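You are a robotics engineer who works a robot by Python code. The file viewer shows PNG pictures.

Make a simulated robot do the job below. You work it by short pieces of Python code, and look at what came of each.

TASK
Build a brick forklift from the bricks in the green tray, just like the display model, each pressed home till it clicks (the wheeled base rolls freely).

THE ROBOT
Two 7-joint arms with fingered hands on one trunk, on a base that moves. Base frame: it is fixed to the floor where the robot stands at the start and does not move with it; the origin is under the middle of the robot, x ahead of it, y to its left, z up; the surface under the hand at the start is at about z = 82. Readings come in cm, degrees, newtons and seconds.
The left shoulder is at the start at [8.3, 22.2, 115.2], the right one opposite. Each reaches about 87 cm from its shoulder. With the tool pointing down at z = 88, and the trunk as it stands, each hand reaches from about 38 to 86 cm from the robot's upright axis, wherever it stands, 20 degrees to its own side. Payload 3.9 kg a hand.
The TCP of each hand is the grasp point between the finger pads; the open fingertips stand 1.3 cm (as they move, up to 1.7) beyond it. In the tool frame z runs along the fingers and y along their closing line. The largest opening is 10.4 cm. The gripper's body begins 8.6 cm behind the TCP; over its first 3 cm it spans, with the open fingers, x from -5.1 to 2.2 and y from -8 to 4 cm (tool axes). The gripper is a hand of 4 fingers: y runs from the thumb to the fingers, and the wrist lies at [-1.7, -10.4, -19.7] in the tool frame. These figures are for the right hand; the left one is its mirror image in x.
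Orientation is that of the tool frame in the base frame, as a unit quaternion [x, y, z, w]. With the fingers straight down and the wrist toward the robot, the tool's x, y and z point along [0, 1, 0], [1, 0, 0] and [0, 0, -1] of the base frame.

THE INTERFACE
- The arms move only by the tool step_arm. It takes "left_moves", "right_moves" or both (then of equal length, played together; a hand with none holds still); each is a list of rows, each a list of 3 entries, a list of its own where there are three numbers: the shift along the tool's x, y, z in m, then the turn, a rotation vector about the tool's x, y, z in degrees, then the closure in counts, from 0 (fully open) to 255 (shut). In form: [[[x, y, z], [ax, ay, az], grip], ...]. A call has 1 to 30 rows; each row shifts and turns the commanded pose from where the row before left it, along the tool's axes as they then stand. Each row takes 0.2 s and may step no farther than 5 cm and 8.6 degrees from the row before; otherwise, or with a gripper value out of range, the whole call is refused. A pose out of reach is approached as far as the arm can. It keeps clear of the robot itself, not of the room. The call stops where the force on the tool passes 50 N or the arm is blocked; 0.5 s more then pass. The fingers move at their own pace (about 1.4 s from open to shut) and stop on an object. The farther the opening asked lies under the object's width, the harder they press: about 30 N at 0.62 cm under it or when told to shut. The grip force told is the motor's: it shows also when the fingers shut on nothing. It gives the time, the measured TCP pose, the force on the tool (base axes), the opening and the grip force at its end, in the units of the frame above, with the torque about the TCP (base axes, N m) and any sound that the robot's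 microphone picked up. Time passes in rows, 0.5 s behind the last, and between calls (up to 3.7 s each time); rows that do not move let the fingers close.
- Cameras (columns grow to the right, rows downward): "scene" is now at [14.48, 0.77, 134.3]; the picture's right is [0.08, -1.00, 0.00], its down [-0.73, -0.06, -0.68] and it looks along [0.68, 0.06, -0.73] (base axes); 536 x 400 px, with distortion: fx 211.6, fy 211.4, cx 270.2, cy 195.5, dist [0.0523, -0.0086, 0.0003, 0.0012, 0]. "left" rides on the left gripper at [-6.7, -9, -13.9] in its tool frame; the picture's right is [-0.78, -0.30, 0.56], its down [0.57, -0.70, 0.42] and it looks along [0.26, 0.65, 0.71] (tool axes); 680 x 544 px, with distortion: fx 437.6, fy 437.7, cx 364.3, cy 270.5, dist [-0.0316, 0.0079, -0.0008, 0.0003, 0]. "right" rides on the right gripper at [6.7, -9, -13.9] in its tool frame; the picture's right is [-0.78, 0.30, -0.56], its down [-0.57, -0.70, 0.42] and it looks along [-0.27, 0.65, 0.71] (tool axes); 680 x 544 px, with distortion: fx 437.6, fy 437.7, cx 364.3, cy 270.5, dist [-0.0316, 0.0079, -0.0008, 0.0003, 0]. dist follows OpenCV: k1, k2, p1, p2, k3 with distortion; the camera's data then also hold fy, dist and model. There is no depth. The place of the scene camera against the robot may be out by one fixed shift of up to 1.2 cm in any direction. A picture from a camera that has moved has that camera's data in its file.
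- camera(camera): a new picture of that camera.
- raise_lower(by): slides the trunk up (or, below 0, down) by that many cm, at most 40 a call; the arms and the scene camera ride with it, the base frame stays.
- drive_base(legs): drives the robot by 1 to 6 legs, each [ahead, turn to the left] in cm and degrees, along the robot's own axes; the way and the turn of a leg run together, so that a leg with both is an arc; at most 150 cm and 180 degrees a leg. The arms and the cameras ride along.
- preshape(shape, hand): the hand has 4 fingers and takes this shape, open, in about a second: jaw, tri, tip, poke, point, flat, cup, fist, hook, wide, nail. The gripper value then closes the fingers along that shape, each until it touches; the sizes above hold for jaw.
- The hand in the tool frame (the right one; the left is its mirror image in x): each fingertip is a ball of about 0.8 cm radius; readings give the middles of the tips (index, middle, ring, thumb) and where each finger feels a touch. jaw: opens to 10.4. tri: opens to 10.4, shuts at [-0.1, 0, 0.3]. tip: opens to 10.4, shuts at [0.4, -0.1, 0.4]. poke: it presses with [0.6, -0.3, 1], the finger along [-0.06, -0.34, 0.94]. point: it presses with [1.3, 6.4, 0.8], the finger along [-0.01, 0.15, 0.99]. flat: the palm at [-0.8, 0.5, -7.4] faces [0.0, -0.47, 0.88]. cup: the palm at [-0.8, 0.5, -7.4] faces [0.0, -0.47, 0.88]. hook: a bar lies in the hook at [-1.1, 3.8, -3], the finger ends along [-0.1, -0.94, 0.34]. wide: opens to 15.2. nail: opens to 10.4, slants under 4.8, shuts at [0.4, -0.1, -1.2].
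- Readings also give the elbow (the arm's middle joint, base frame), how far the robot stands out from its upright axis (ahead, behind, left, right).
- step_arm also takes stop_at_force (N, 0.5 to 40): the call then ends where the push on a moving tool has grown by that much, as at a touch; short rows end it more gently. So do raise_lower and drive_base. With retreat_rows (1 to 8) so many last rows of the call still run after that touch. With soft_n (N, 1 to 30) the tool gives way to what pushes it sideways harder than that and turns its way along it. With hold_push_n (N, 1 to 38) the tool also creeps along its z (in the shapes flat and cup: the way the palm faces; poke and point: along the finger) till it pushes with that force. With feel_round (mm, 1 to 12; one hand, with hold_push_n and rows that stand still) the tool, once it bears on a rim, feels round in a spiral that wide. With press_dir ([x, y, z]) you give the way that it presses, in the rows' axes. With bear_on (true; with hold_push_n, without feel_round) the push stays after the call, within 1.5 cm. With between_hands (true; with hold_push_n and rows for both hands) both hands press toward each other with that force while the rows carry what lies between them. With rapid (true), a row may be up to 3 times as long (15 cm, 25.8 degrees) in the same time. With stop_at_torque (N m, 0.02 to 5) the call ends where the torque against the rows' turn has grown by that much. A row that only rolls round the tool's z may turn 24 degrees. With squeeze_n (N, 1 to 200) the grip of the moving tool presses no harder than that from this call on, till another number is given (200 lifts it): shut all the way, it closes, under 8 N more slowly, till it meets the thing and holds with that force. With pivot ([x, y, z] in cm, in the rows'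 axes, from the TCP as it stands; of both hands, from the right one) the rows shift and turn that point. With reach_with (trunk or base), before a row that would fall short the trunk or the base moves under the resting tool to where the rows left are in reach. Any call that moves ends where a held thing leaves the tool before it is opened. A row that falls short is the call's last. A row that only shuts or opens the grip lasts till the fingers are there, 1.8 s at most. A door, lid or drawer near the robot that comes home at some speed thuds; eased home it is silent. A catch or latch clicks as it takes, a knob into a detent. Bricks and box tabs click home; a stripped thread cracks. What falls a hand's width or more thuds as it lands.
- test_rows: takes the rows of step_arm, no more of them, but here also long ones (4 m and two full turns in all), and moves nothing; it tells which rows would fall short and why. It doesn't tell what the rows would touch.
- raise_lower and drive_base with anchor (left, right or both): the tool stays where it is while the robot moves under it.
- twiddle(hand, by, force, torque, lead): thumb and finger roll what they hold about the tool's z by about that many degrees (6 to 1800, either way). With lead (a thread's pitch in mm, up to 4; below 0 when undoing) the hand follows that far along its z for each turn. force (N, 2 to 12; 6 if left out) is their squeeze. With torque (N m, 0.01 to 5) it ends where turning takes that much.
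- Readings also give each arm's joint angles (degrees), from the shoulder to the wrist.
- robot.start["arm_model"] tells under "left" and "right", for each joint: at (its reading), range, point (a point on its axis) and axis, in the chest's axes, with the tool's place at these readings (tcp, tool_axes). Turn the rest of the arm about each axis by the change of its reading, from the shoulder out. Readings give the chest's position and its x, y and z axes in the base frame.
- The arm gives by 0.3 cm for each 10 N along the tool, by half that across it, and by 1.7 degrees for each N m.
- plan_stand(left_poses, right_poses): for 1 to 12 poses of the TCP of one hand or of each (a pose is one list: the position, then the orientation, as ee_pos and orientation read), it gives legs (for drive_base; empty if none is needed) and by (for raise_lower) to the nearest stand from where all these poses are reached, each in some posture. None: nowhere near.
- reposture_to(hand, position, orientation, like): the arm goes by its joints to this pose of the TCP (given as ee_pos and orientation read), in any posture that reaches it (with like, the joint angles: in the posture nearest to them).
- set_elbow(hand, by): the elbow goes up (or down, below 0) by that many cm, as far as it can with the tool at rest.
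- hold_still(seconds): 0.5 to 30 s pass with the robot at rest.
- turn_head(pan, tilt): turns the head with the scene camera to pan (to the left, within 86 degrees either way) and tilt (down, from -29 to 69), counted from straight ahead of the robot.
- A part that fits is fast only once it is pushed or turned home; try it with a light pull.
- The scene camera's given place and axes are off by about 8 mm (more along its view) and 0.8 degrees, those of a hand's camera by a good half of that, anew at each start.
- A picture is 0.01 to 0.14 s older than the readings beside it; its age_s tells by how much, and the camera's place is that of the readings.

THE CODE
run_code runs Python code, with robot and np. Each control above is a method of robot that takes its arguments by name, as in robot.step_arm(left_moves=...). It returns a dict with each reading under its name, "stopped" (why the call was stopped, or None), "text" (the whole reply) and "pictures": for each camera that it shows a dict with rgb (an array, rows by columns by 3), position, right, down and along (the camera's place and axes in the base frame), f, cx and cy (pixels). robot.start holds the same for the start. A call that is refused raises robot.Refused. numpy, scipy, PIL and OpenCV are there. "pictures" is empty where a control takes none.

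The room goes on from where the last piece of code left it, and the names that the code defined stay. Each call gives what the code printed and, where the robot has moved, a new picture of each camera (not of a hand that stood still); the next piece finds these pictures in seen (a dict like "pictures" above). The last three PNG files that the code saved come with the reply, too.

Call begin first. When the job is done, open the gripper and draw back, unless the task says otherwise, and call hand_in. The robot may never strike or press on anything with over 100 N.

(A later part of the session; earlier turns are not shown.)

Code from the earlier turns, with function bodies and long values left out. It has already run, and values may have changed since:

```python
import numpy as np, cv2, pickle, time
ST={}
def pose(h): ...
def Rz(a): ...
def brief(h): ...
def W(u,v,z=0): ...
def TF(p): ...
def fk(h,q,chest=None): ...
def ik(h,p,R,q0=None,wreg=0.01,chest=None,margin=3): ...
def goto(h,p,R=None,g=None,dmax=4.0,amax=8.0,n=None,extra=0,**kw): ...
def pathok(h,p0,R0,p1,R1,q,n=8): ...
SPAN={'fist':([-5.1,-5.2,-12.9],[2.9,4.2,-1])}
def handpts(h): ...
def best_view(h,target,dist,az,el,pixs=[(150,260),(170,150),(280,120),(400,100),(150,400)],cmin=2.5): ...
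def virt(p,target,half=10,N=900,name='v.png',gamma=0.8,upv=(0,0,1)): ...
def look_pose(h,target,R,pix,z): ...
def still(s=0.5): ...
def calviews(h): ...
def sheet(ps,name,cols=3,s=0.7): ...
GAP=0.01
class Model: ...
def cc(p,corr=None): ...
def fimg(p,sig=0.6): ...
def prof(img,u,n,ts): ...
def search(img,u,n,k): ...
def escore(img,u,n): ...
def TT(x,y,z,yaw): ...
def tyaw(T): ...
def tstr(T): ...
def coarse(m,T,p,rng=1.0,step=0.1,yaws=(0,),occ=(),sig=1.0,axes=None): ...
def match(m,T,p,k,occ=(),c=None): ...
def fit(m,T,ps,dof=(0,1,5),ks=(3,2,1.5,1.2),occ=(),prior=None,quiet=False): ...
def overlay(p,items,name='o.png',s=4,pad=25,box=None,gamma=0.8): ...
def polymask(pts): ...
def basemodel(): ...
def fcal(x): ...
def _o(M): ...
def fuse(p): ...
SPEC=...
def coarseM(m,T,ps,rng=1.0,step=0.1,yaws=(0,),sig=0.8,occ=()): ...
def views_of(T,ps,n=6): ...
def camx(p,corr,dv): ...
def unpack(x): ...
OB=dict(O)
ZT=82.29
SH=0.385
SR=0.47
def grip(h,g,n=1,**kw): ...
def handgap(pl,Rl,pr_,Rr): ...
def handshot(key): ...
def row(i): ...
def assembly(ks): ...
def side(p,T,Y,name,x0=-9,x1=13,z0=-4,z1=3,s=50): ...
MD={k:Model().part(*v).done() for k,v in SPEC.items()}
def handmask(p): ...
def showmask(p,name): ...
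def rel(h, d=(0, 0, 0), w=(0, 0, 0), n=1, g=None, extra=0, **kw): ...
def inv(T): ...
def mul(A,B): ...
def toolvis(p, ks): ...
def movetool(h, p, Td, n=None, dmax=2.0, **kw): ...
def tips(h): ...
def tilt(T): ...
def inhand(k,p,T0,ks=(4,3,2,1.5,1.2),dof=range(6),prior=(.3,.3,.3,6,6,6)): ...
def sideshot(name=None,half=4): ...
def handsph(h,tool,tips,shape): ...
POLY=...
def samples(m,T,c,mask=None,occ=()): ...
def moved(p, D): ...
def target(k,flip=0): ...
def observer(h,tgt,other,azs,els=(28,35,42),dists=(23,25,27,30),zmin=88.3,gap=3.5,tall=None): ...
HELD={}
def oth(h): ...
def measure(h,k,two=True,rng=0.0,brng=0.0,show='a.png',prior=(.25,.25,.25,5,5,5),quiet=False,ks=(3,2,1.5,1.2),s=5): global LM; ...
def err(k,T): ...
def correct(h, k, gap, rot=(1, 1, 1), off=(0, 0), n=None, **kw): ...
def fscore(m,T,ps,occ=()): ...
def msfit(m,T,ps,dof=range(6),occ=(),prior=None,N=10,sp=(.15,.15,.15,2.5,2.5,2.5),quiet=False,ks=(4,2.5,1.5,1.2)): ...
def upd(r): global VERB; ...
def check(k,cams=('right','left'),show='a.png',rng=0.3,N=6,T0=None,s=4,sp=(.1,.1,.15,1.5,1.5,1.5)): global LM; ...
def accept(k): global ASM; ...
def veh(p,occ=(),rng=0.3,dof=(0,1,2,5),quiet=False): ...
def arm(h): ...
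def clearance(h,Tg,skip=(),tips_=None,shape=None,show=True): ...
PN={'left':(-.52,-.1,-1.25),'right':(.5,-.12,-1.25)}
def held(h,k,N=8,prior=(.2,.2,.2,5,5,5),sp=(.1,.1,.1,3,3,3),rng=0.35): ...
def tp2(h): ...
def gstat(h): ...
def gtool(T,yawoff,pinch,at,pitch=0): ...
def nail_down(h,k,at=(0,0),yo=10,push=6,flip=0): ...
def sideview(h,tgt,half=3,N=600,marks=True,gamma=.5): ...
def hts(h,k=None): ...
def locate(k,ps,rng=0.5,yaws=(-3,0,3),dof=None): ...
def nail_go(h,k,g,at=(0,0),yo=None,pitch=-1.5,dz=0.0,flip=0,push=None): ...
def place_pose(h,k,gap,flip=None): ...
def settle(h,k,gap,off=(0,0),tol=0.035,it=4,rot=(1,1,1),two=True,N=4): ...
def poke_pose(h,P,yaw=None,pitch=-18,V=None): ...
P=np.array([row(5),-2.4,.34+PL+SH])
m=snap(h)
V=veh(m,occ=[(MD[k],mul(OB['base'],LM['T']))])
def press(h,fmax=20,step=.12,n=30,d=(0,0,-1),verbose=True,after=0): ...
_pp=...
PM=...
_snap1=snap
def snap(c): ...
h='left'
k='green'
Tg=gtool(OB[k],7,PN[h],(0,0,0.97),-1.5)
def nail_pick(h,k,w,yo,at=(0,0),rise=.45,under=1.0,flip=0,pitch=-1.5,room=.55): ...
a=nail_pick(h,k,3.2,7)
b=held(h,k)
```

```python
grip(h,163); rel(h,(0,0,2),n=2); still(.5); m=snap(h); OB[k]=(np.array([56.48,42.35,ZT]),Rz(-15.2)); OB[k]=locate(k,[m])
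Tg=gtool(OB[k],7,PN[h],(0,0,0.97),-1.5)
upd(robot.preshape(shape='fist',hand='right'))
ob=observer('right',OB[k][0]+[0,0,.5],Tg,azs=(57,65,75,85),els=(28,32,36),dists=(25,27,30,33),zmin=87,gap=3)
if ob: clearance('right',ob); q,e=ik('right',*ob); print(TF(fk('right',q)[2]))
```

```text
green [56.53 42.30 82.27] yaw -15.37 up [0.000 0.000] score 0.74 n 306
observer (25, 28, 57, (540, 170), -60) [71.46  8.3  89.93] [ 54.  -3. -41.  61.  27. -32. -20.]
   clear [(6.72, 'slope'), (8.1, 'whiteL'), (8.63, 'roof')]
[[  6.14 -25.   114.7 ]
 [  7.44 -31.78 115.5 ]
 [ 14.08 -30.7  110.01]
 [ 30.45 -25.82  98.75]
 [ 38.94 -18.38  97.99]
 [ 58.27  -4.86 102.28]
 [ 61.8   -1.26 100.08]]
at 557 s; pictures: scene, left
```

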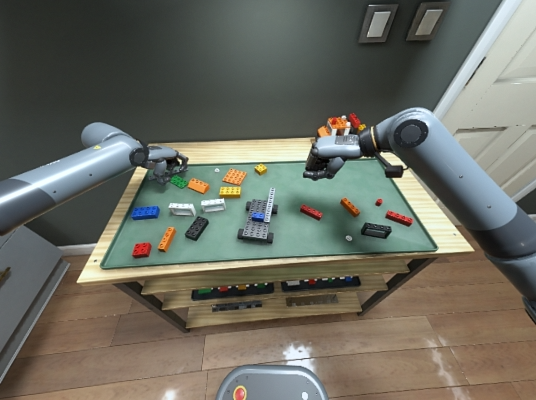

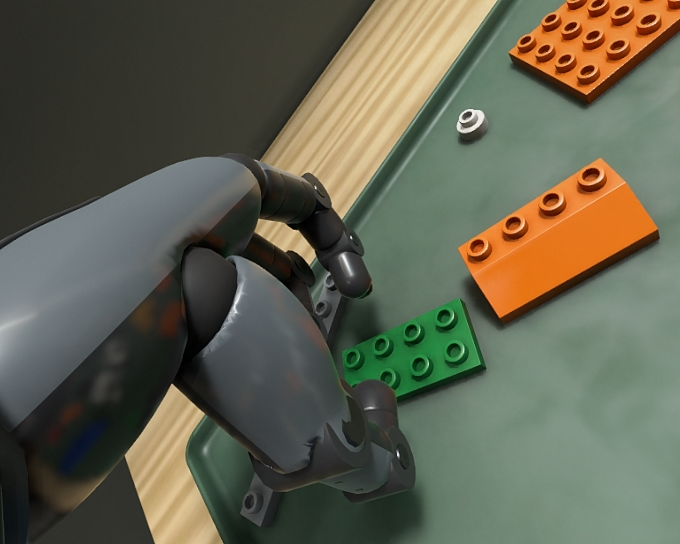

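```python
goto('right',ob[0]+W(-2,-8,7),ob[1],dmax=3); goto('right',*ob,dmax=1.5,stop_at_force=4); still(.5); arm('right')
nail_go(h,k,168,yo=7,push=2); tg=OB[k][0]+[0,0,.8]; ims=[sideview(h,tg,half=3.6,N=800)]
rel(h,(0,0,.45),n=3,extra=2); hts(h); ims.append(sideview(h,tg,half=3.6,N=800))
grip(h,201,10,squeeze_n=1); gstat(h); hts(h); ims.append(sideview(h,tg,half=3.6,N=800))
sheet([i[200:600] for i in ims],'a.png',1,1.5)
```

```text
right [58.6, 4.0, -54.1, 61.8, 29.2, -27.7, -6.3] elbow [ 31.91 -28.4  101.  ]
   green [56.53 42.31 82.27] yaw -15.33 up [0.000 0.000] score 0.72 n 300
   clear [(0.81, 'forkL'), (3.12, 'slope'), (4.39, 'rim')]
   green [56.47 42.24 82.25] yaw -15.27 up [0.000 0.000] score 0.68 n 279
   g 168 w 3.61 gf 0.1 z 81.98 [[-0.88, 2.55, -1.16], [-0.07, -2.73, -1.28]] [None, None, None, [-0.45, -2.52, -0.5]] [-0.48, -0.01, 1.26]
      tip heights [0.9  0.91]
      tip heights [1.24 1.23]
   g 201 w 2.46 gf 1.1 z 82.28 [[-0.87, 1.78, -1.2], [0.03, -2.27, -1.29]] [[-0.81, 1.32, -0.54], None, None, [-0.08, -1.64, -0.45]] [-0.16, -0.16, 1.02]
      tip heights [1.23 1.23]
at 573 s; pictures: scene, right, left, a.png
```

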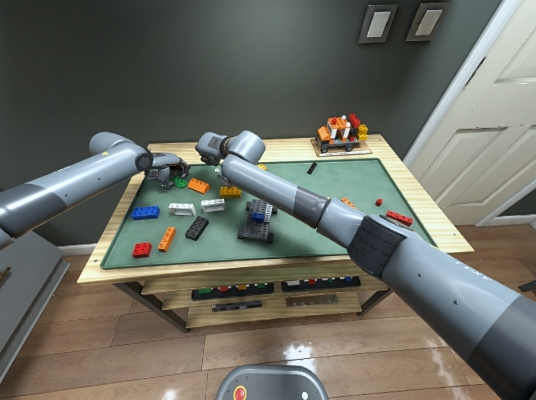

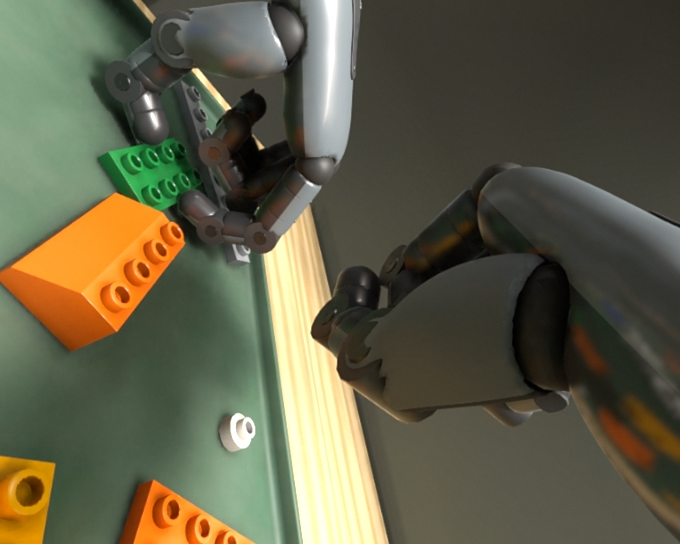

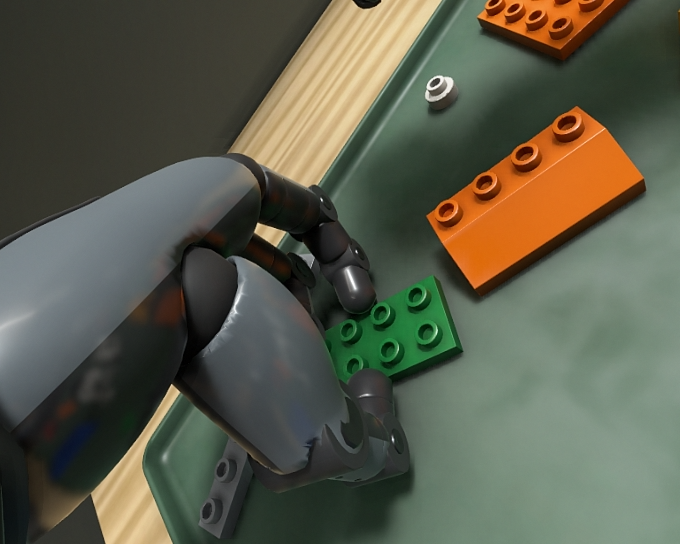

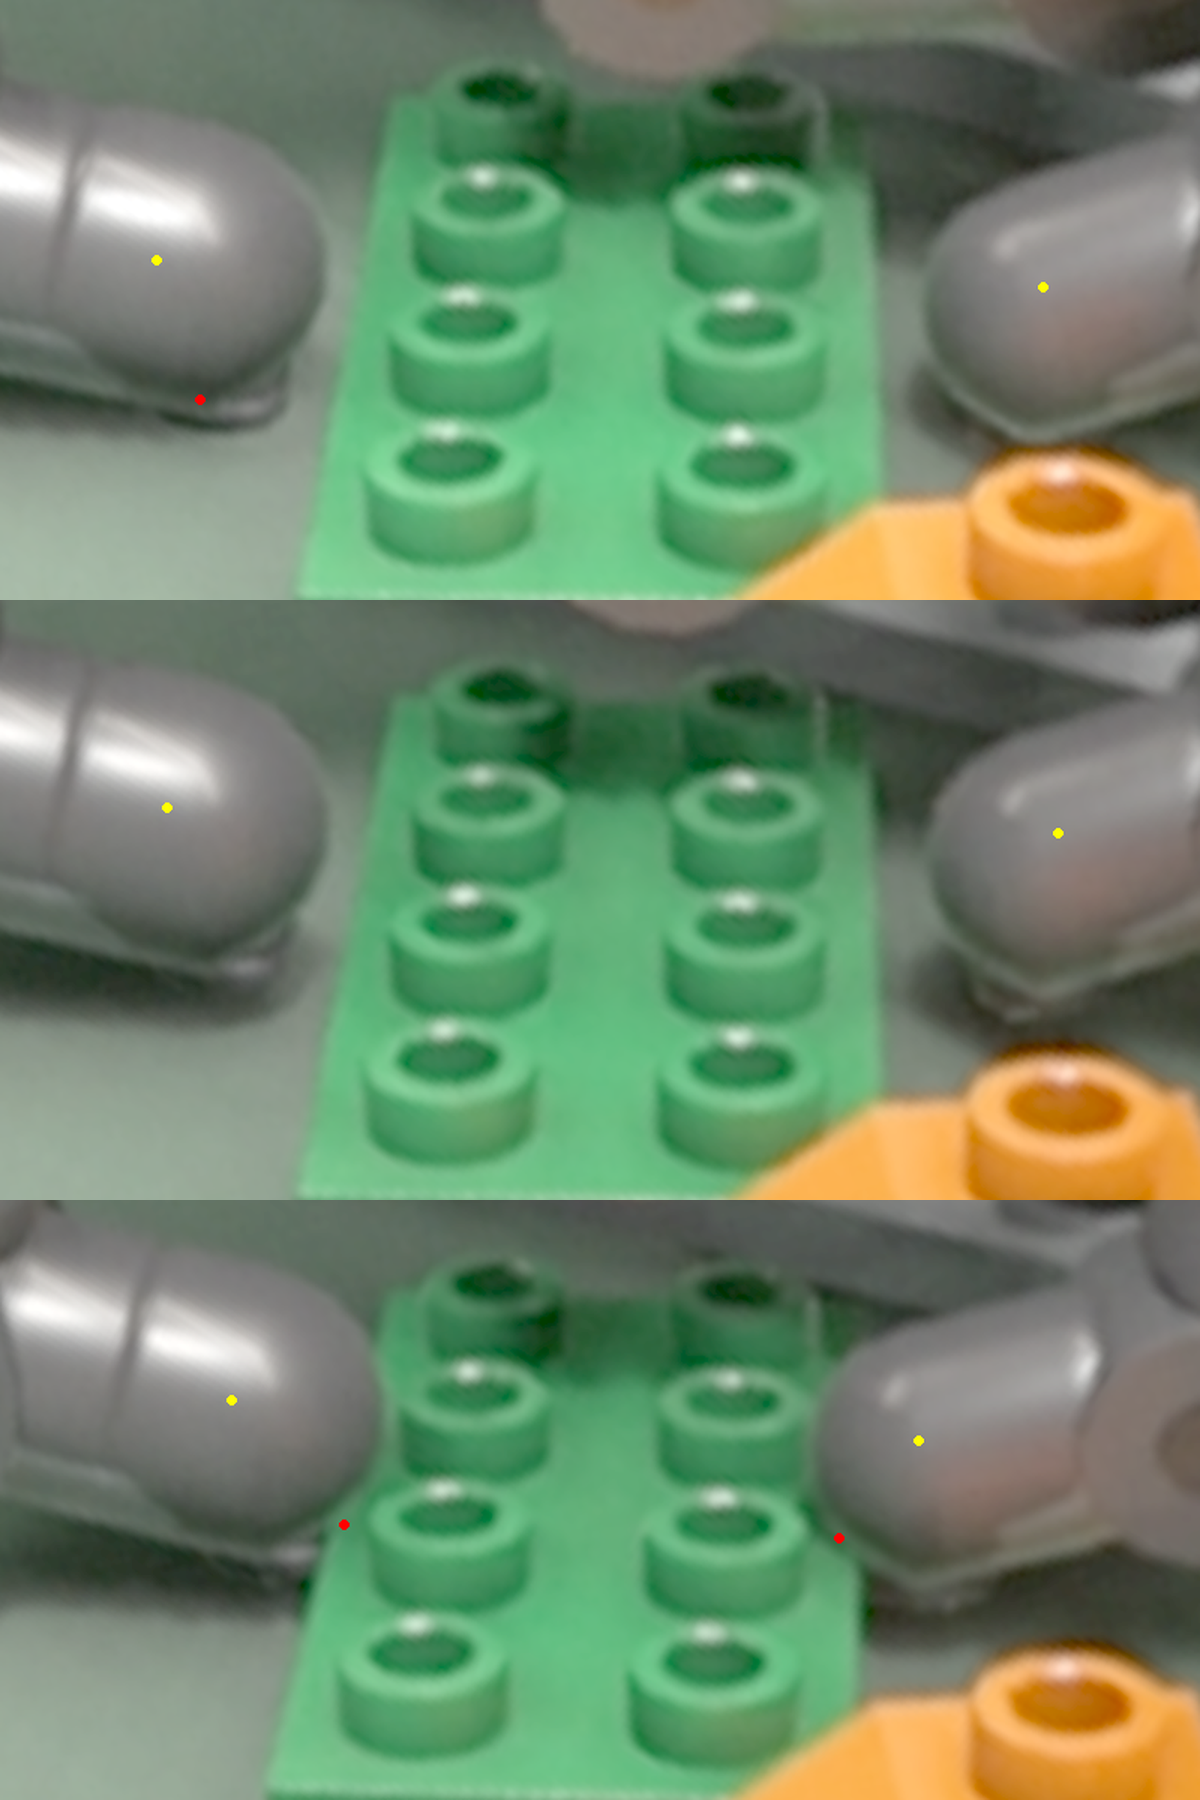

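```python
grip(h,175); rel(h,(0,0,.17),extra=2); hts(h)
grip(h,203,10,squeeze_n=1); gstat(h); hts(h); ims=[sideview(h,tg,half=3.6,N=800)]
m=snap(h); HELD[h]=mul(inv(m['tool']),OB[k])
rel(h,(0,0,.6),n=4,extra=2); gstat(h); hts(h); ims.append(sideview(h,tg,half=3.6,N=800))
sheet([i[150:600] for i in ims],'a.png',1,1.5); a=held(h,k)
```

```text
tip heights [1.28 1.42]
   g 203 w 2.28 gf 1.0 z 82.43 [[-0.89, 1.77, -1.24], [-0.07, -1.94, -1.26]] None [0.03, -0.11, -0.05]
      tip heights [1.42 1.35]
   >> ['stopped in row 2 (left hand): the held thing left the tool; the commanded pose is now the measured one']
   g 203 w 2.3 gf 0.1 z 82.43 [[-0.89, 1.77, -1.24], [-0.07, -1.94, -1.26]] None None
      tip heights [1.42 1.35]
  msfit [56.95 42.20 82.35] yaw -20.02 up [-0.018 -0.002] score 0.67 n 251
   in hand [-0.62  0.27  0.16] tilt -1.0 -0.1 w 2.3 0.1
at 580 s; pictures: scene, a.png
```

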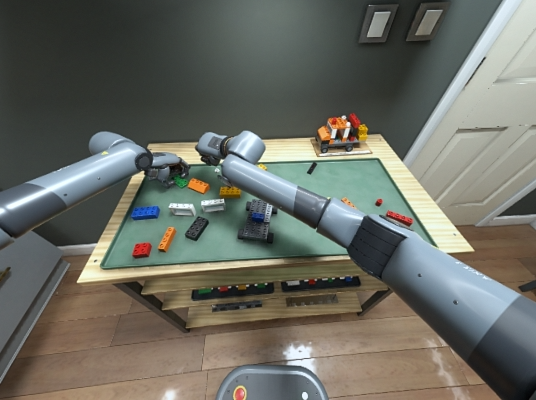

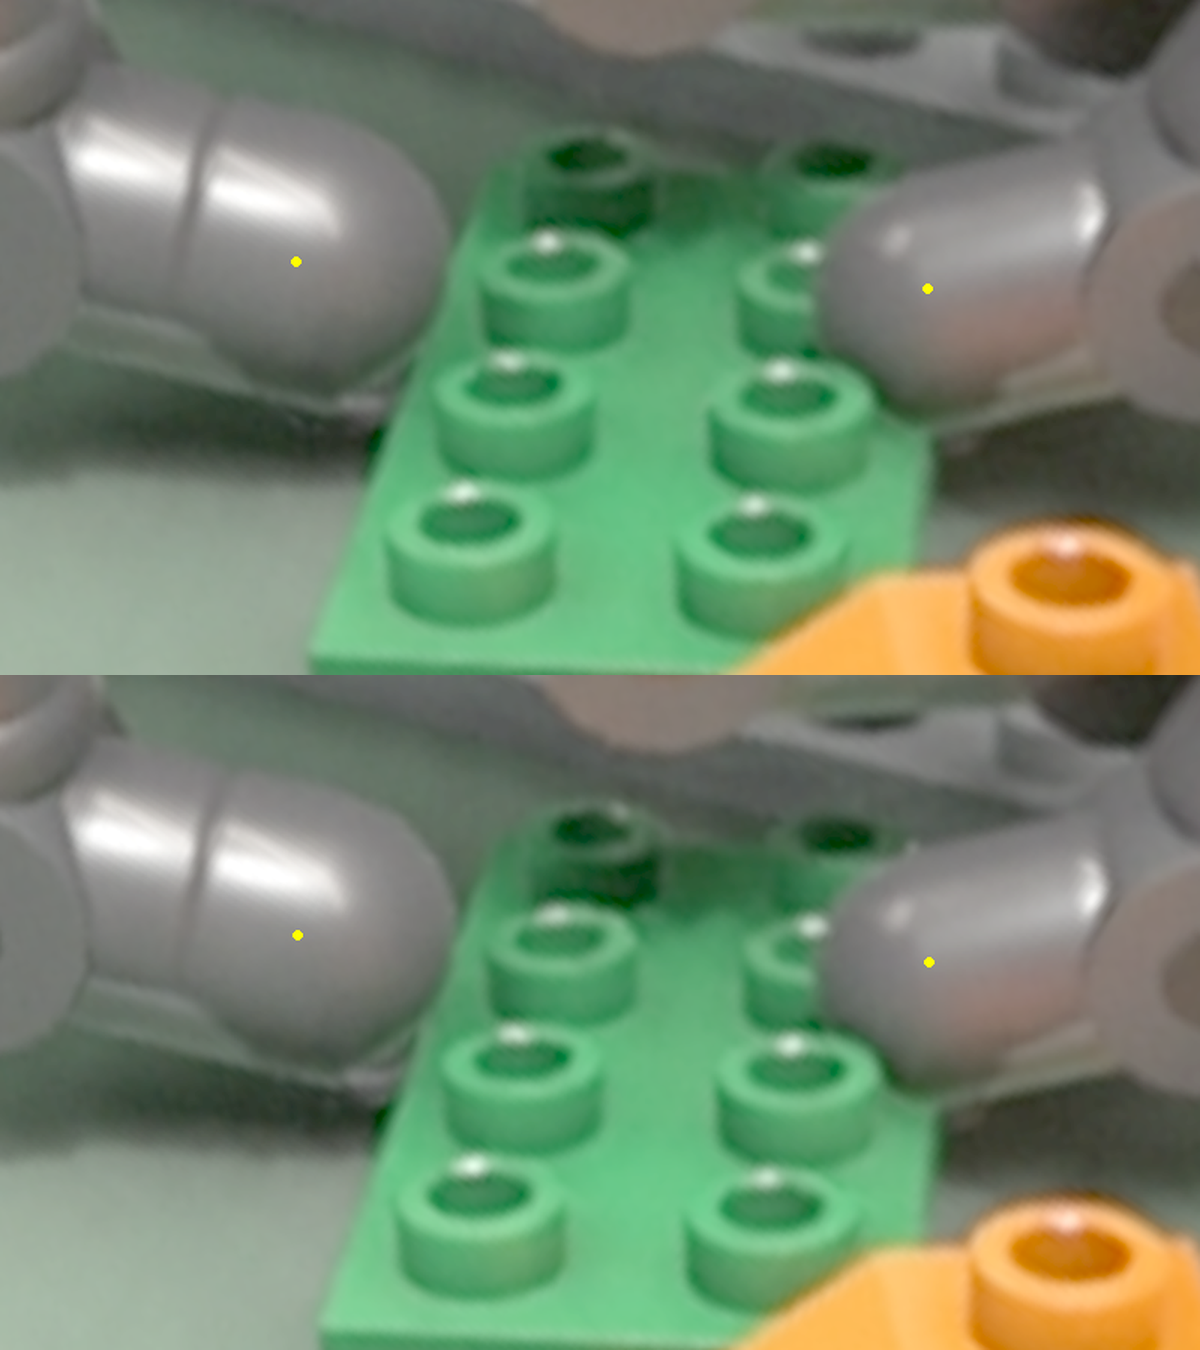

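```python
def reset_above(h,k,g):
    grip(h,g); rel(h,(0,0,1.8),n=2); still(.5); m=snap(h); OB[k]=locate(k,[m])
def nail_try(h,k,w,yo,zt=0.0,at=(0,0),under=1.0,flip=0,pitch=-1.5,room=.5,side=True,sq=1):
    g0=int(round(255*(1-(w+room)/10.4))); nail_go(h,k,g0,at=at,yo=yo,push=None,flip=flip,pitch=pitch,dz=.3); dof=(0,1,2,5) if SPEC[k][0]!='round' else (0,1,2)
    for i in range(5):
        m=snap(h); T=msfit(MD[k],OB[k],[m],dof=dof,quiet=True,N=4,sp=(.08,.08,.08,0,0,1)); H=mul(inv(m['tool']),T)
        hz=(np.array(ST[h+'_fingertips'])@m['tool'][1].T+m['tool'][0])[[0,3],2]
        dv=m['tool'][0][2]-T[0][2]; dr=m['tool'][0][2]-ZT; e=zt-(.7*dv+.3*dr); print('   tcp over underside: vision %.2f reading %.2f'%(dv,dr),'tips',hz-T[0][2])
        if abs(e)<.035: break
        rel(h,(0,0,e),extra=2)
    HELD[h]=H
    grip(h,min(255,int(round(255*(1-(w-under)/10.4)))),10,squeeze_n=sq); gstat(h); ims=[]
    if side: ims.append(sideview(h,OB[k][0]+[0,0,.8],half=3.6,N=800))
    r=rel(h,(0,0,.6),n=4,extra=2); gstat(h)
    if side: ims.append(sideview(h,OB[k][0]+[0,0,.8],half=3.6,N=800)); sheet([i[150:600] for i in ims],'b.png',1,1.3)
    ok=not r['stopped'] and ST[h+'_grasp_force']>.4
    if ok: sheet([held(h,k)],'a.png',1,1)
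    return ok
OB[k]=(np.array([56.95,42.2,ZT]),Rz(-20)); reset_above(h,k,165)
ok=nail_try(h,k,3.2,7,zt=0.02); print(ok)
```

```text
green [57.02 42.27 82.28] yaw -19.19 up [0.000 0.000] score 0.68 n 319
   green [57.02 42.27 82.29] yaw -19.21 up [0.000 0.000] score 0.67 n 319
   clear [(0.81, 'forkL'), (2.91, 'slope'), (4.3, 'rim')]
   green [57.09 42.29 82.32] yaw -19.31 up [0.000 0.000] score 0.66 n 289
   g 164 w 3.72 gf 0.2 z 82.37 [[-0.99, 2.43, -1.21], [-0.08, -2.72, -1.34]] None [0.37, 0.04, -0.33]
      tip heights [1.36 1.35]
   tcp over underside: vision 0.01 reading 0.06 tips [1.29 1.28]
   g 201 w 2.55 gf 0.4 z 82.27 [[-0.95, 1.82, -1.22], [-0.03, -2.31, -1.33]] None [-0.43, -0.08, 0.91]
   g 201 w 2.31 gf 0.6 z 82.78 [[-0.93, 1.7, -1.18], [-0.14, -2.16, -1.36]] [[-1.02, 1.41, -0.44], None, None, [-0.07, -1.54, -0.53]] [-0.08, -0.38, -0.04]
  msfit [57.03 42.32 82.65] yaw -21.19 up [-0.003 -0.063] score 0.71 n 247
   in hand [-0.44 -0.07  0.2 ] tilt -0.2 -3.6 w 2.31 0.6
True
at 594 s; pictures: scene, left, b.png, a.png
```

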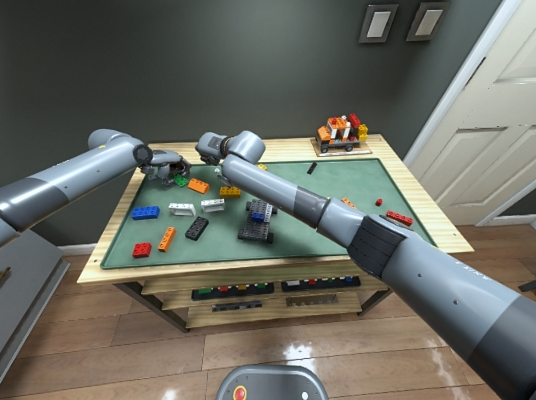

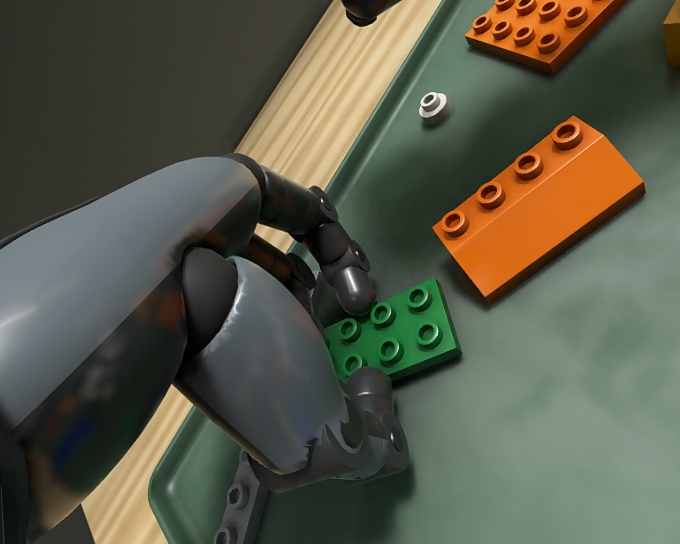

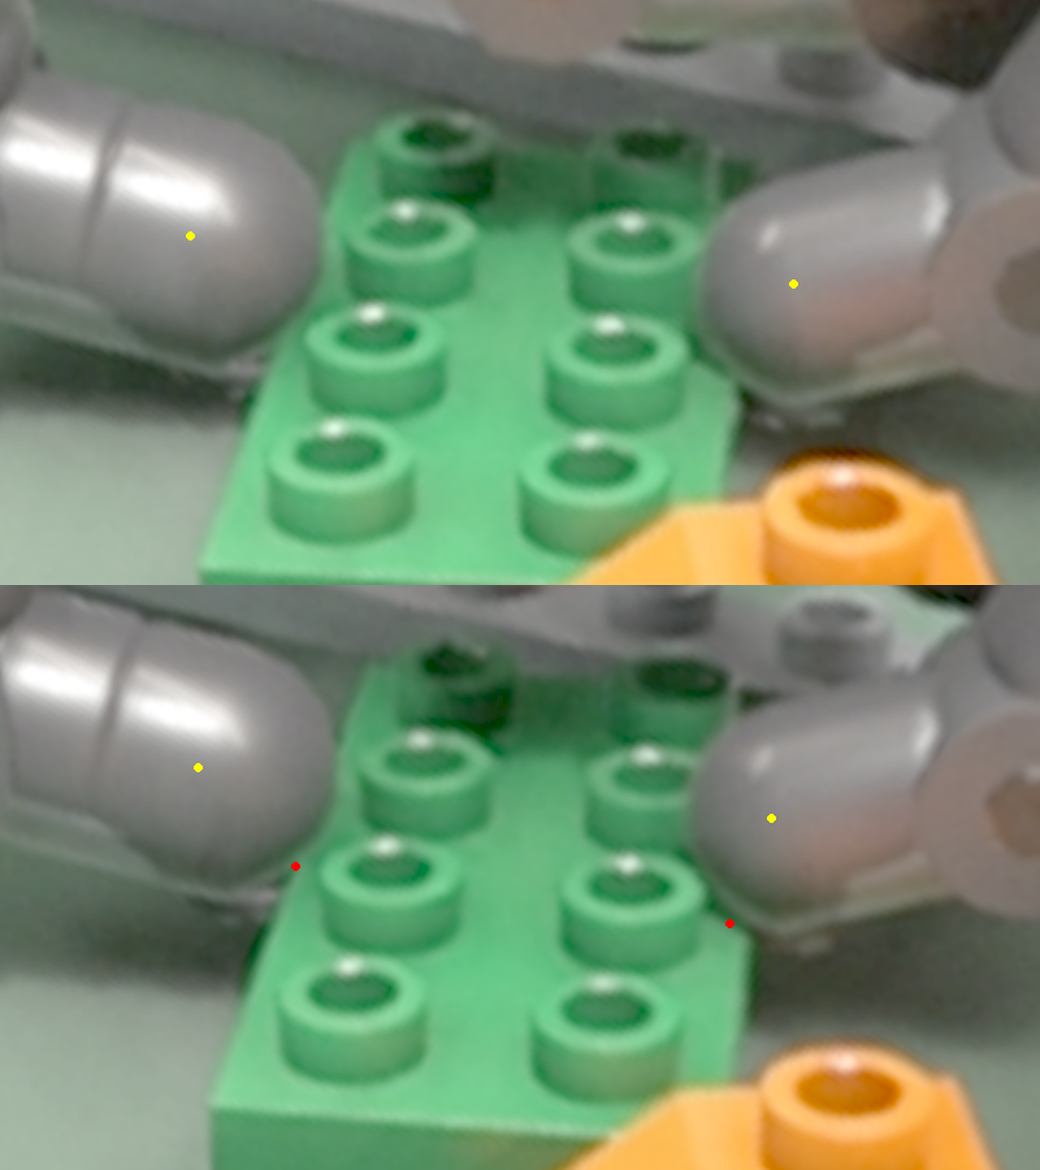

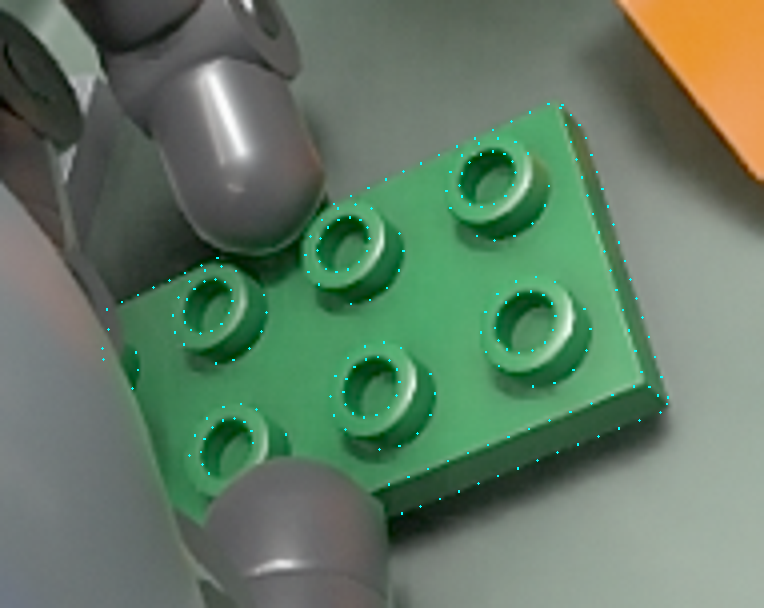

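```python
rel(h,(0,0,.5),n=3); still(6); a=held(h,k); gstat(h)
rel(h,(-1.5,0,0),n=2); rel(h,(1,0,0),n=1); rel(h,(0,0,.7),n=1); rel(h,(0,0,-.7),n=1); still(3); b=held(h,k); gstat(h); sheet([a,b],'a.png',2,1)
```

```text
>> ['stopped in row 2 (left hand): the held thing left the tool; the commanded pose is now the measured one']
  msfit [57.04 42.33 82.29] yaw -20.91 up [0.003 -0.011] score 0.65 n 251
   in hand [-0.45 -0.08  0.54] tilt 0.2 -0.6 w 2.21 0.1
   g 201 w 2.21 gf 0.1 z 82.77 [[-0.93, 1.7, -1.18], [-0.12, -2.01, -1.37]] None [-0.07, -0.01, 0.2]
  msfit [56.67 42.31 82.08] yaw -32.65 up [0.048 0.077] score 0.29 n 271
   in hand [-0.51 -0.06  0.8 ] tilt 2.8 4.4 w 2.21 0.0
   g 201 w 2.21 gf 0.0 z 82.83 [[-0.93, 1.7, -1.18], [-0.12, -2.01, -1.37]] None [-0.05, 0.0, 0.05]
at 606 s; pictures: scene, left, a.png
```

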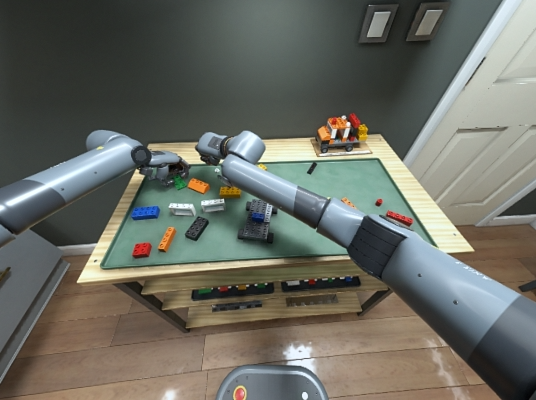

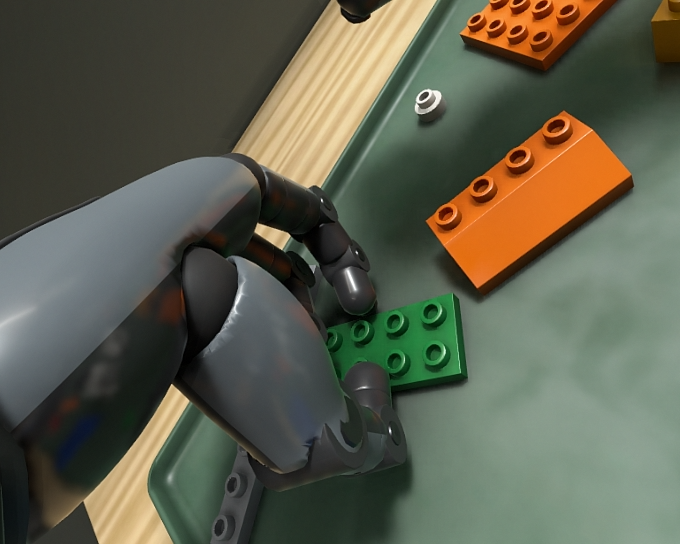

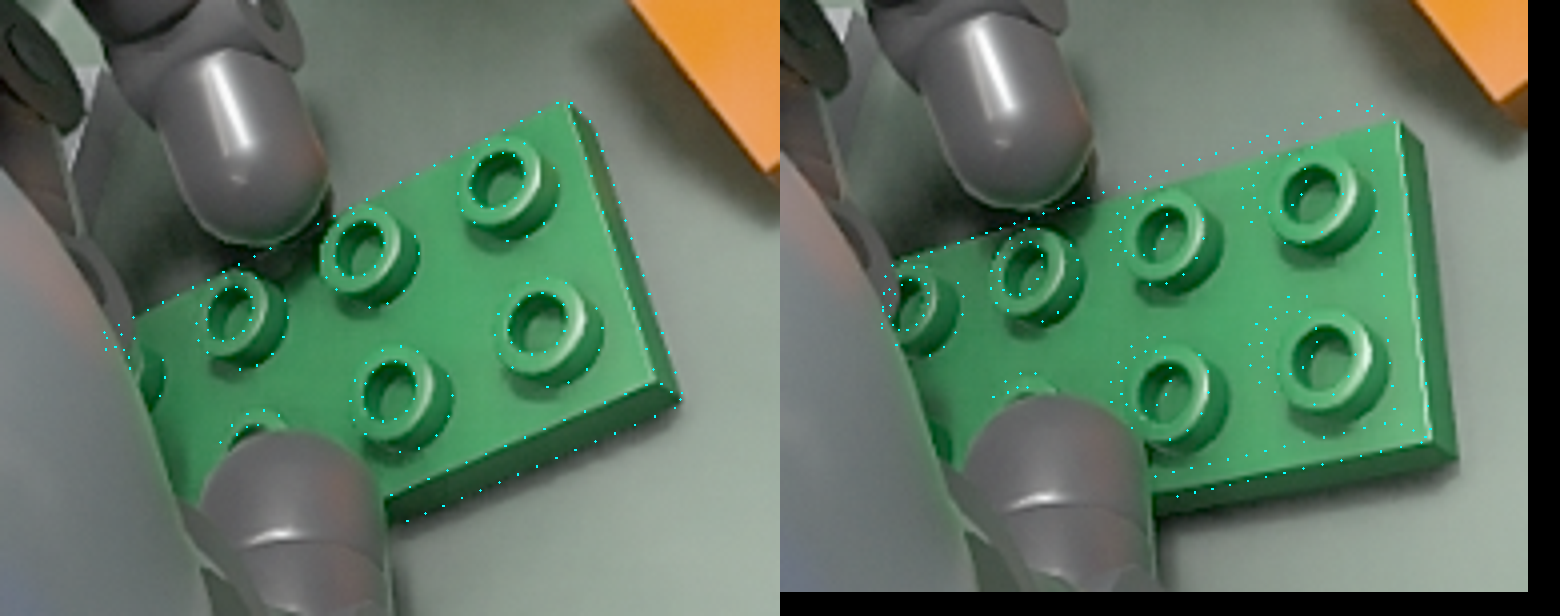

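```python
OB[k]=(np.array([56.6,42.2,ZT]),Rz(-33)); reset_above(h,k,165)
def nail_try2(h,k,w,yo,at=(0,0),under=1.0,flip=0,pitch=6,room=.6,side=True,sq=1,push=1.5):
    g0=int(round(255*(1-(w+room)/10.4))); nail_go(h,k,g0,at=at,yo=yo,push=push,flip=flip,pitch=pitch,dz=.3); dof=(0,1,2,5) if SPEC[k][0]!='round' else (0,1,2)
    if ST[h+'_mean force'][2]<.7: grip(h,g0,8,hold_push_n=push); gstat(h); hts(h)
    m=snap(h); T=msfit(MD[k],OB[k],[m],dof=dof,quiet=True,N=4,sp=(.08,.08,.08,0,0,1)); HELD[h]=mul(inv(m['tool']),T)
    print('   tips by vision',(np.array(ST[h+'_fingertips'])@m['tool'][1].T+m['tool'][0])[[0,3],2]-T[0][2],HELD[h][0])
    grip(h,min(255,int(round(255*(1-(w-under)/10.4)))),10,squeeze_n=sq); gstat(h); hts(h); ims=[]
    if side: ims.append(sideview(h,OB[k][0]+[0,0,.8],half=3.6,N=800))
    r=rel(h,(0,0,.7),n=4,extra=2); gstat(h)
    if side: ims.append(sideview(h,OB[k][0]+[0,0,.8],half=3.6,N=800)); sheet([i[150:600] for i in ims],'b.png',1,1.3)
    ok=not r['stopped'] and ST[h+'_grasp_force']>.4
    if ok: sheet([held(h,k)],'a.png',1,1)
    return ok
ok=nail_try2(h,k,3.2,9); print(ok)
```

```text
green [56.28 42.24 82.29] yaw -32.53 up [0.000 0.000] score 0.67 n 301
   green [56.28 42.24 82.28] yaw -32.54 up [0.000 0.000] score 0.69 n 297
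   clear [(0.47, 'forkL'), (1.88, 'slope'), (4.82, 'rim')]
   green [56.26 42.22 82.27] yaw -32.54 up [0.000 0.000] score 0.65 n 293
   g 162 w 3.67 gf 0.1 z 82.2 [[-1.03, 2.59, -1.27], [-0.1, -2.69, -1.3]] None [0.25, -0.65, 1.48]
      tip heights [0.89 1.49]
   tips by vision [1.  1.6] [-0.53  0.11  0.  ]
   g 201 w 2.47 gf 1.5 z 82.37 [[-0.95, 1.75, -1.21], [-0.08, -2.15, -1.37]] None [0.27, -0.48, 1.7]
      tip heights [1.09 1.68]
   >> ['stopped in row 5 (left hand): the held thing left the tool; the commanded pose is now the measured one']
   g 201 w 2.31 gf 0.0 z 82.93 [[-0.94, 1.78, -1.2], [-0.05, -2.03, -1.28]] None None
False
at 617 s; pictures: scene, left, b.png
```

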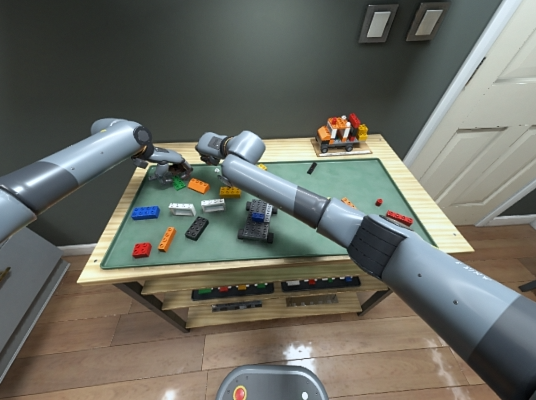

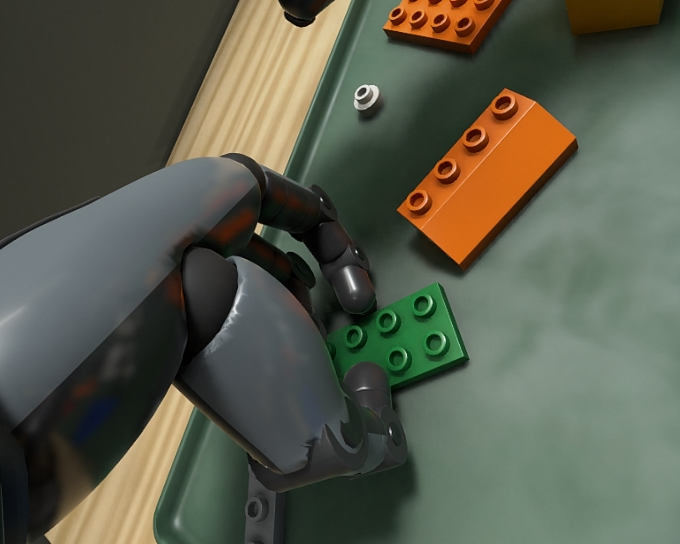

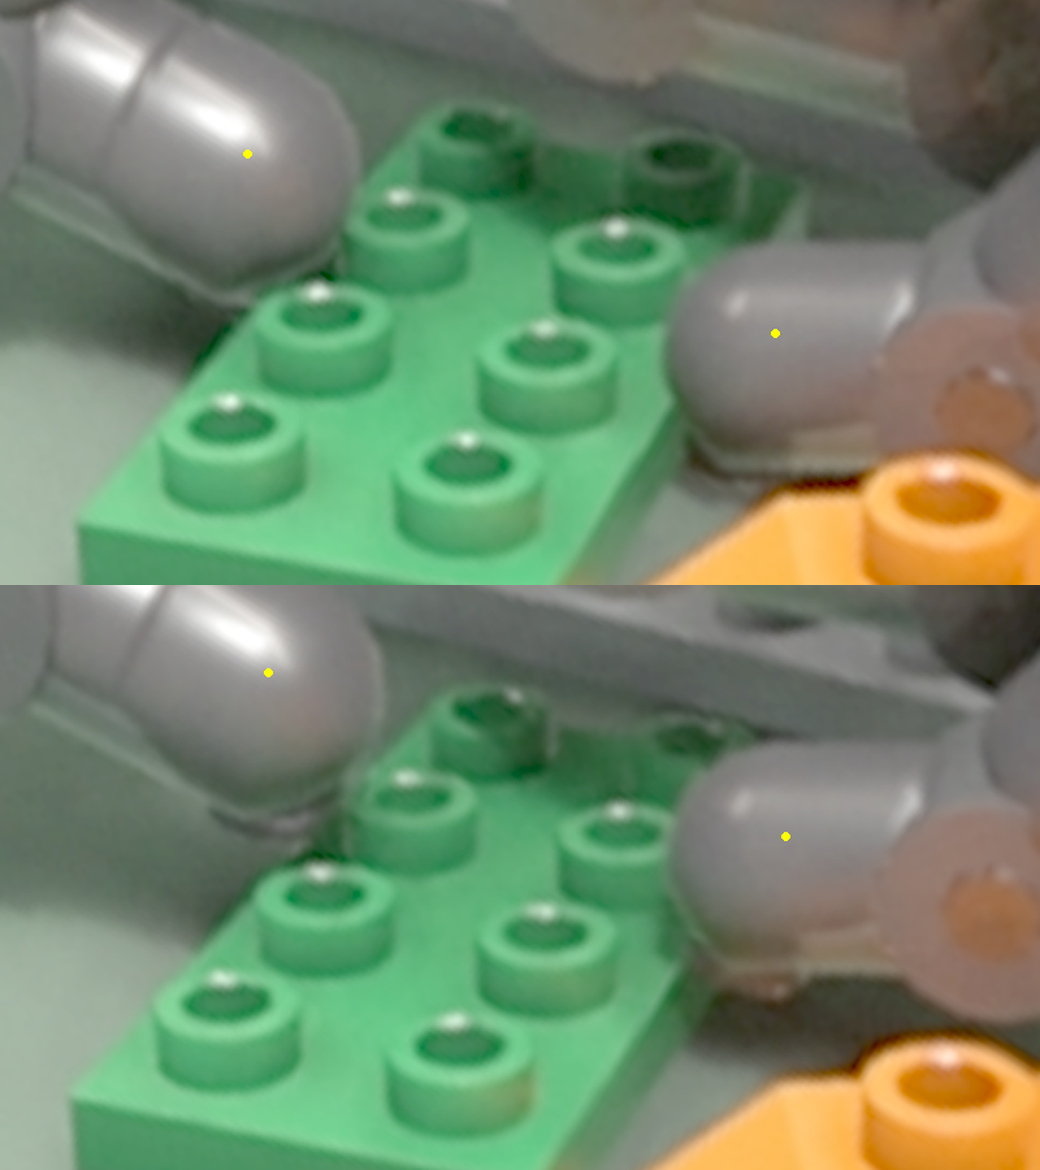

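```python
def stable(h,k):
    for d,n in (((0,0,.5),2),((0,0,.6),1),((0,0,-.6),1)):
        r=rel(h,d,n=n)
        if r['stopped']: return False
    r=still(6); gstat(h)
    if r['stopped'] or ST[h+'_grasp_force']<.3: return False
    sheet([held(h,k)],'a.png',1,1); return True
reset_above(h,k,165)
ok=nail_try(h,k,3.2,15,zt=-0.03,pitch=-.7,under=.9,at=(0,0)); print(ok)
if ok: print(stable(h,k))
```

```text
green [55.96 42.51 82.28] yaw -32.57 up [0.000 0.000] score 0.71 n 298
   green [55.95 42.51 82.28] yaw -32.62 up [0.000 0.000] score 0.71 n 298
   clear [(0.85, 'forkL'), (2.42, 'slope'), (4.59, 'rim')]
   green [56.05 42.54 82.29] yaw -32.69 up [0.000 0.000] score 0.66 n 295
   g 164 w 3.75 gf 0.0 z 82.21 [[-0.92, 2.51, -1.21], [-0.07, -2.69, -1.31]] None [0.09, 0.15, -0.01]
      tip heights [1.16 1.2 ]
   tcp over underside: vision 0.00 reading -0.05 tips [1.24 1.28]
   g 199 w 2.53 gf 0.5 z 82.38 [[-0.86, 1.73, -1.21], [-0.04, -2.29, -1.33]] [[-0.49, 1.41, -0.55], None, None, [-0.57, -1.7, -0.48]] [-0.18, -0.26, 1.33]
   >> ['stopped in row 5 (left hand): the held thing left the tool; the commanded pose is now the measured one']
   g 199 w 2.42 gf 0.0 z 82.73 [[-0.9, 1.94, -1.14], [-0.1, -2.02, -1.27]] None None
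False
at 627 s; pictures: scene, left, b.png
```

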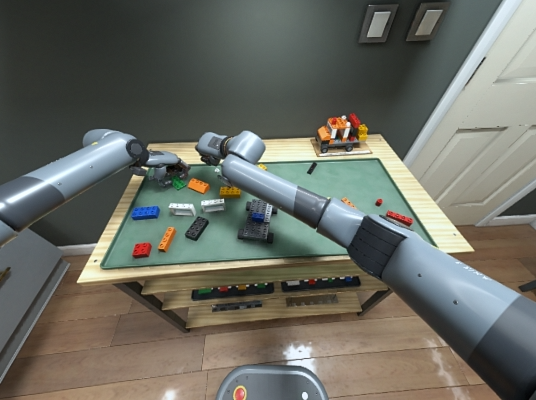

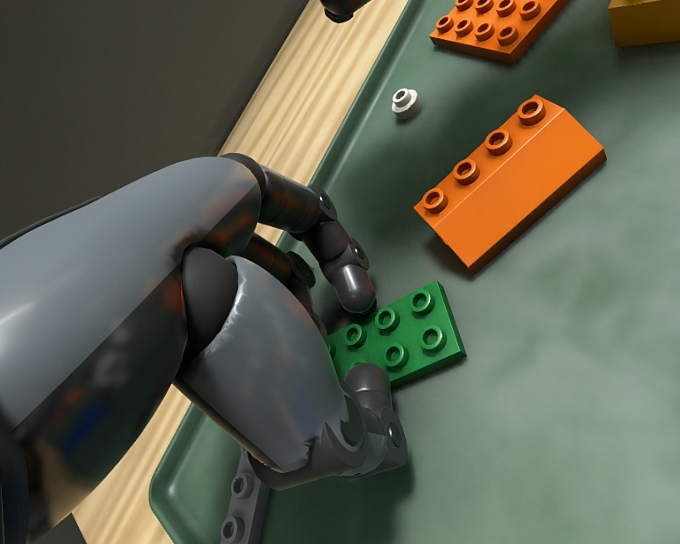

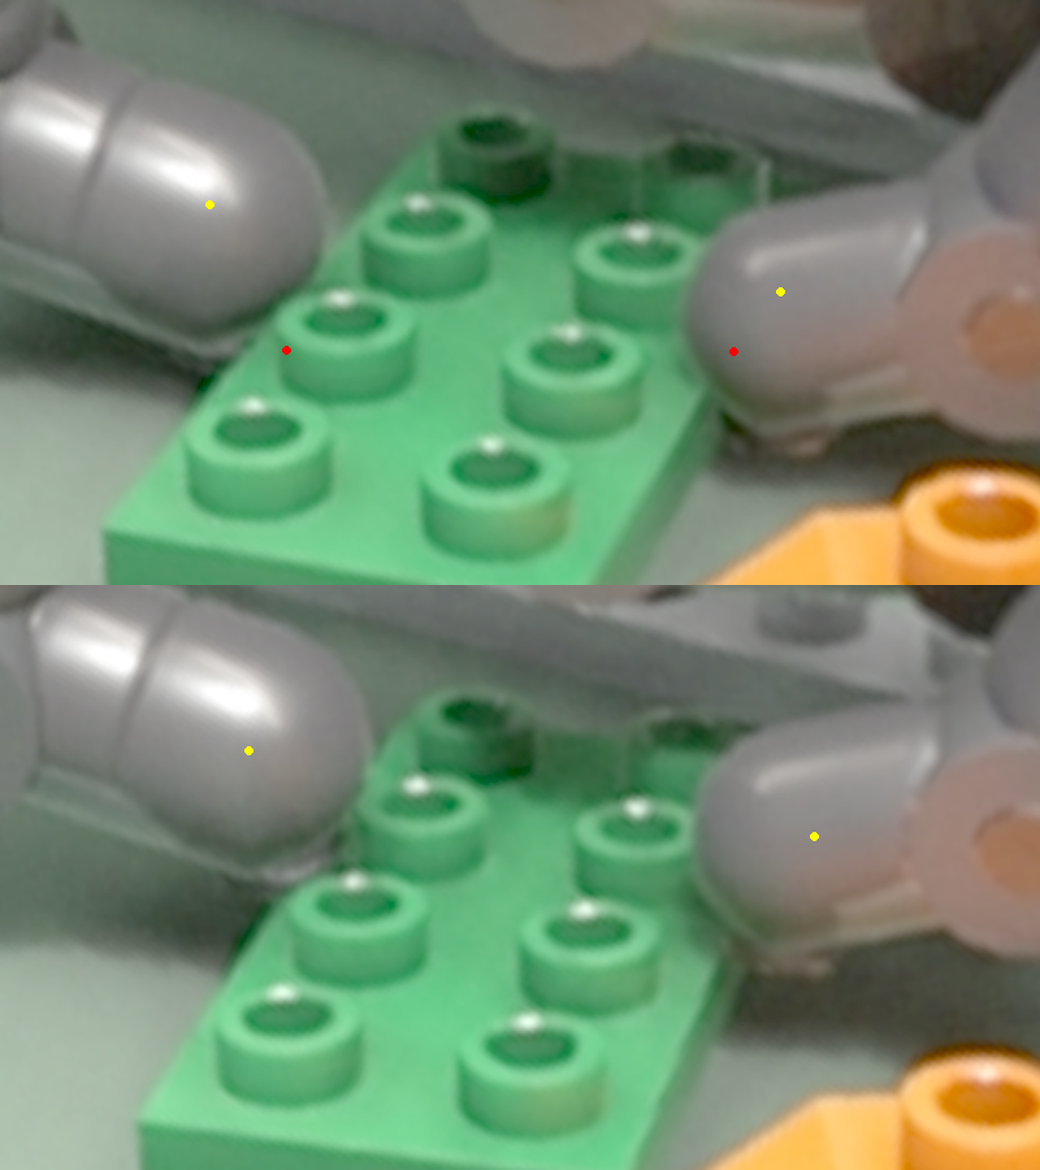

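```python
names=['upd','pose','brief','gstat','tips','hts','arm','still','snap','goto','rel','grip','Rdown','RV','ik','fk','clearance','gtool','movetool','locate','held','place_pose','observer','measure','correct','settle','check','accept','veh','target','err','poke_pose','press','nail_go','nail_pick','nail_try','nail_try2','reset_above','stable','sideview','overlay','sheet','up','ortho','virt','msfit','fit','W','TF']
h='left';k='green'
brief('left');brief('right')
reset_above('left','green',165)
brief('left'); gstat('left')
pl=snap('left'); pr=snap('right')
print({kk:tstr(OB[kk]) for kk in ['green','forkL','slope','whiteL','roof','winA']})
print(GAP,SR,SH)
```

```text
left t 626.9 p [56.32 43.1  82.73] yaw -17.4 z [0.011, -0.002, -1.0] F [0.0, 0.2, 0.2] M [0.03, 0.02, 0.04] w 2.42 gf 0.0 stop stopped in row 5 (left hand): the held thing left the tool; the commanded pose is now the measured one
right t 626.9 p [64.01 32.6  89.89] yaw 90.2 z [0.48, 0.352, -0.803] F [0.9, 0.5, 1.5] M [0.0, -0.01, 0.02] w 0.0 gf 0.0 stop stopped in row 5 (left hand): the held thing left the tool; the commanded pose is now the measured one
   green [56.07 42.62 82.31] yaw -25.94 up [0.000 0.000] score 0.66 n 292
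left t 629.1 p [56.37 42.98 84.59] yaw -17.5 z [0.011, -0.005, -1.0] F [-0.1, -0.6, -0.5] M [0.02, -0.02, 0.0] w 3.63 gf 0.1 stop None
   g 165 w 3.63 gf 0.1 z 84.59 [[-1.03, 2.49, -1.25], [0.03, -2.66, -1.34]] None [0.0, -0.08, -0.06]
{'green': '[56.07 42.62 82.29] yaw -25.94 up [0.000 0.000]', 'forkL': '[59.13 47.93 82.28] yaw 43.78 up [0.000 0.000]', 'slope': '[56.38 34.69 82.28] yaw -9.00 up [0.000 -0.000]', 'whiteL': '[65.69 32.87 82.28] yaw 34.03 up [0.000 0.000]', 'roof': '[64.79 25.55 82.28] yaw -0.68 up [0.000 -0.000]', 'winA': '[45.64 33.10 82.28] yaw 14.98 up [0.000 0.000]'}
0.01 0.47 0.385
at 629 s; pictures: scene, left
```

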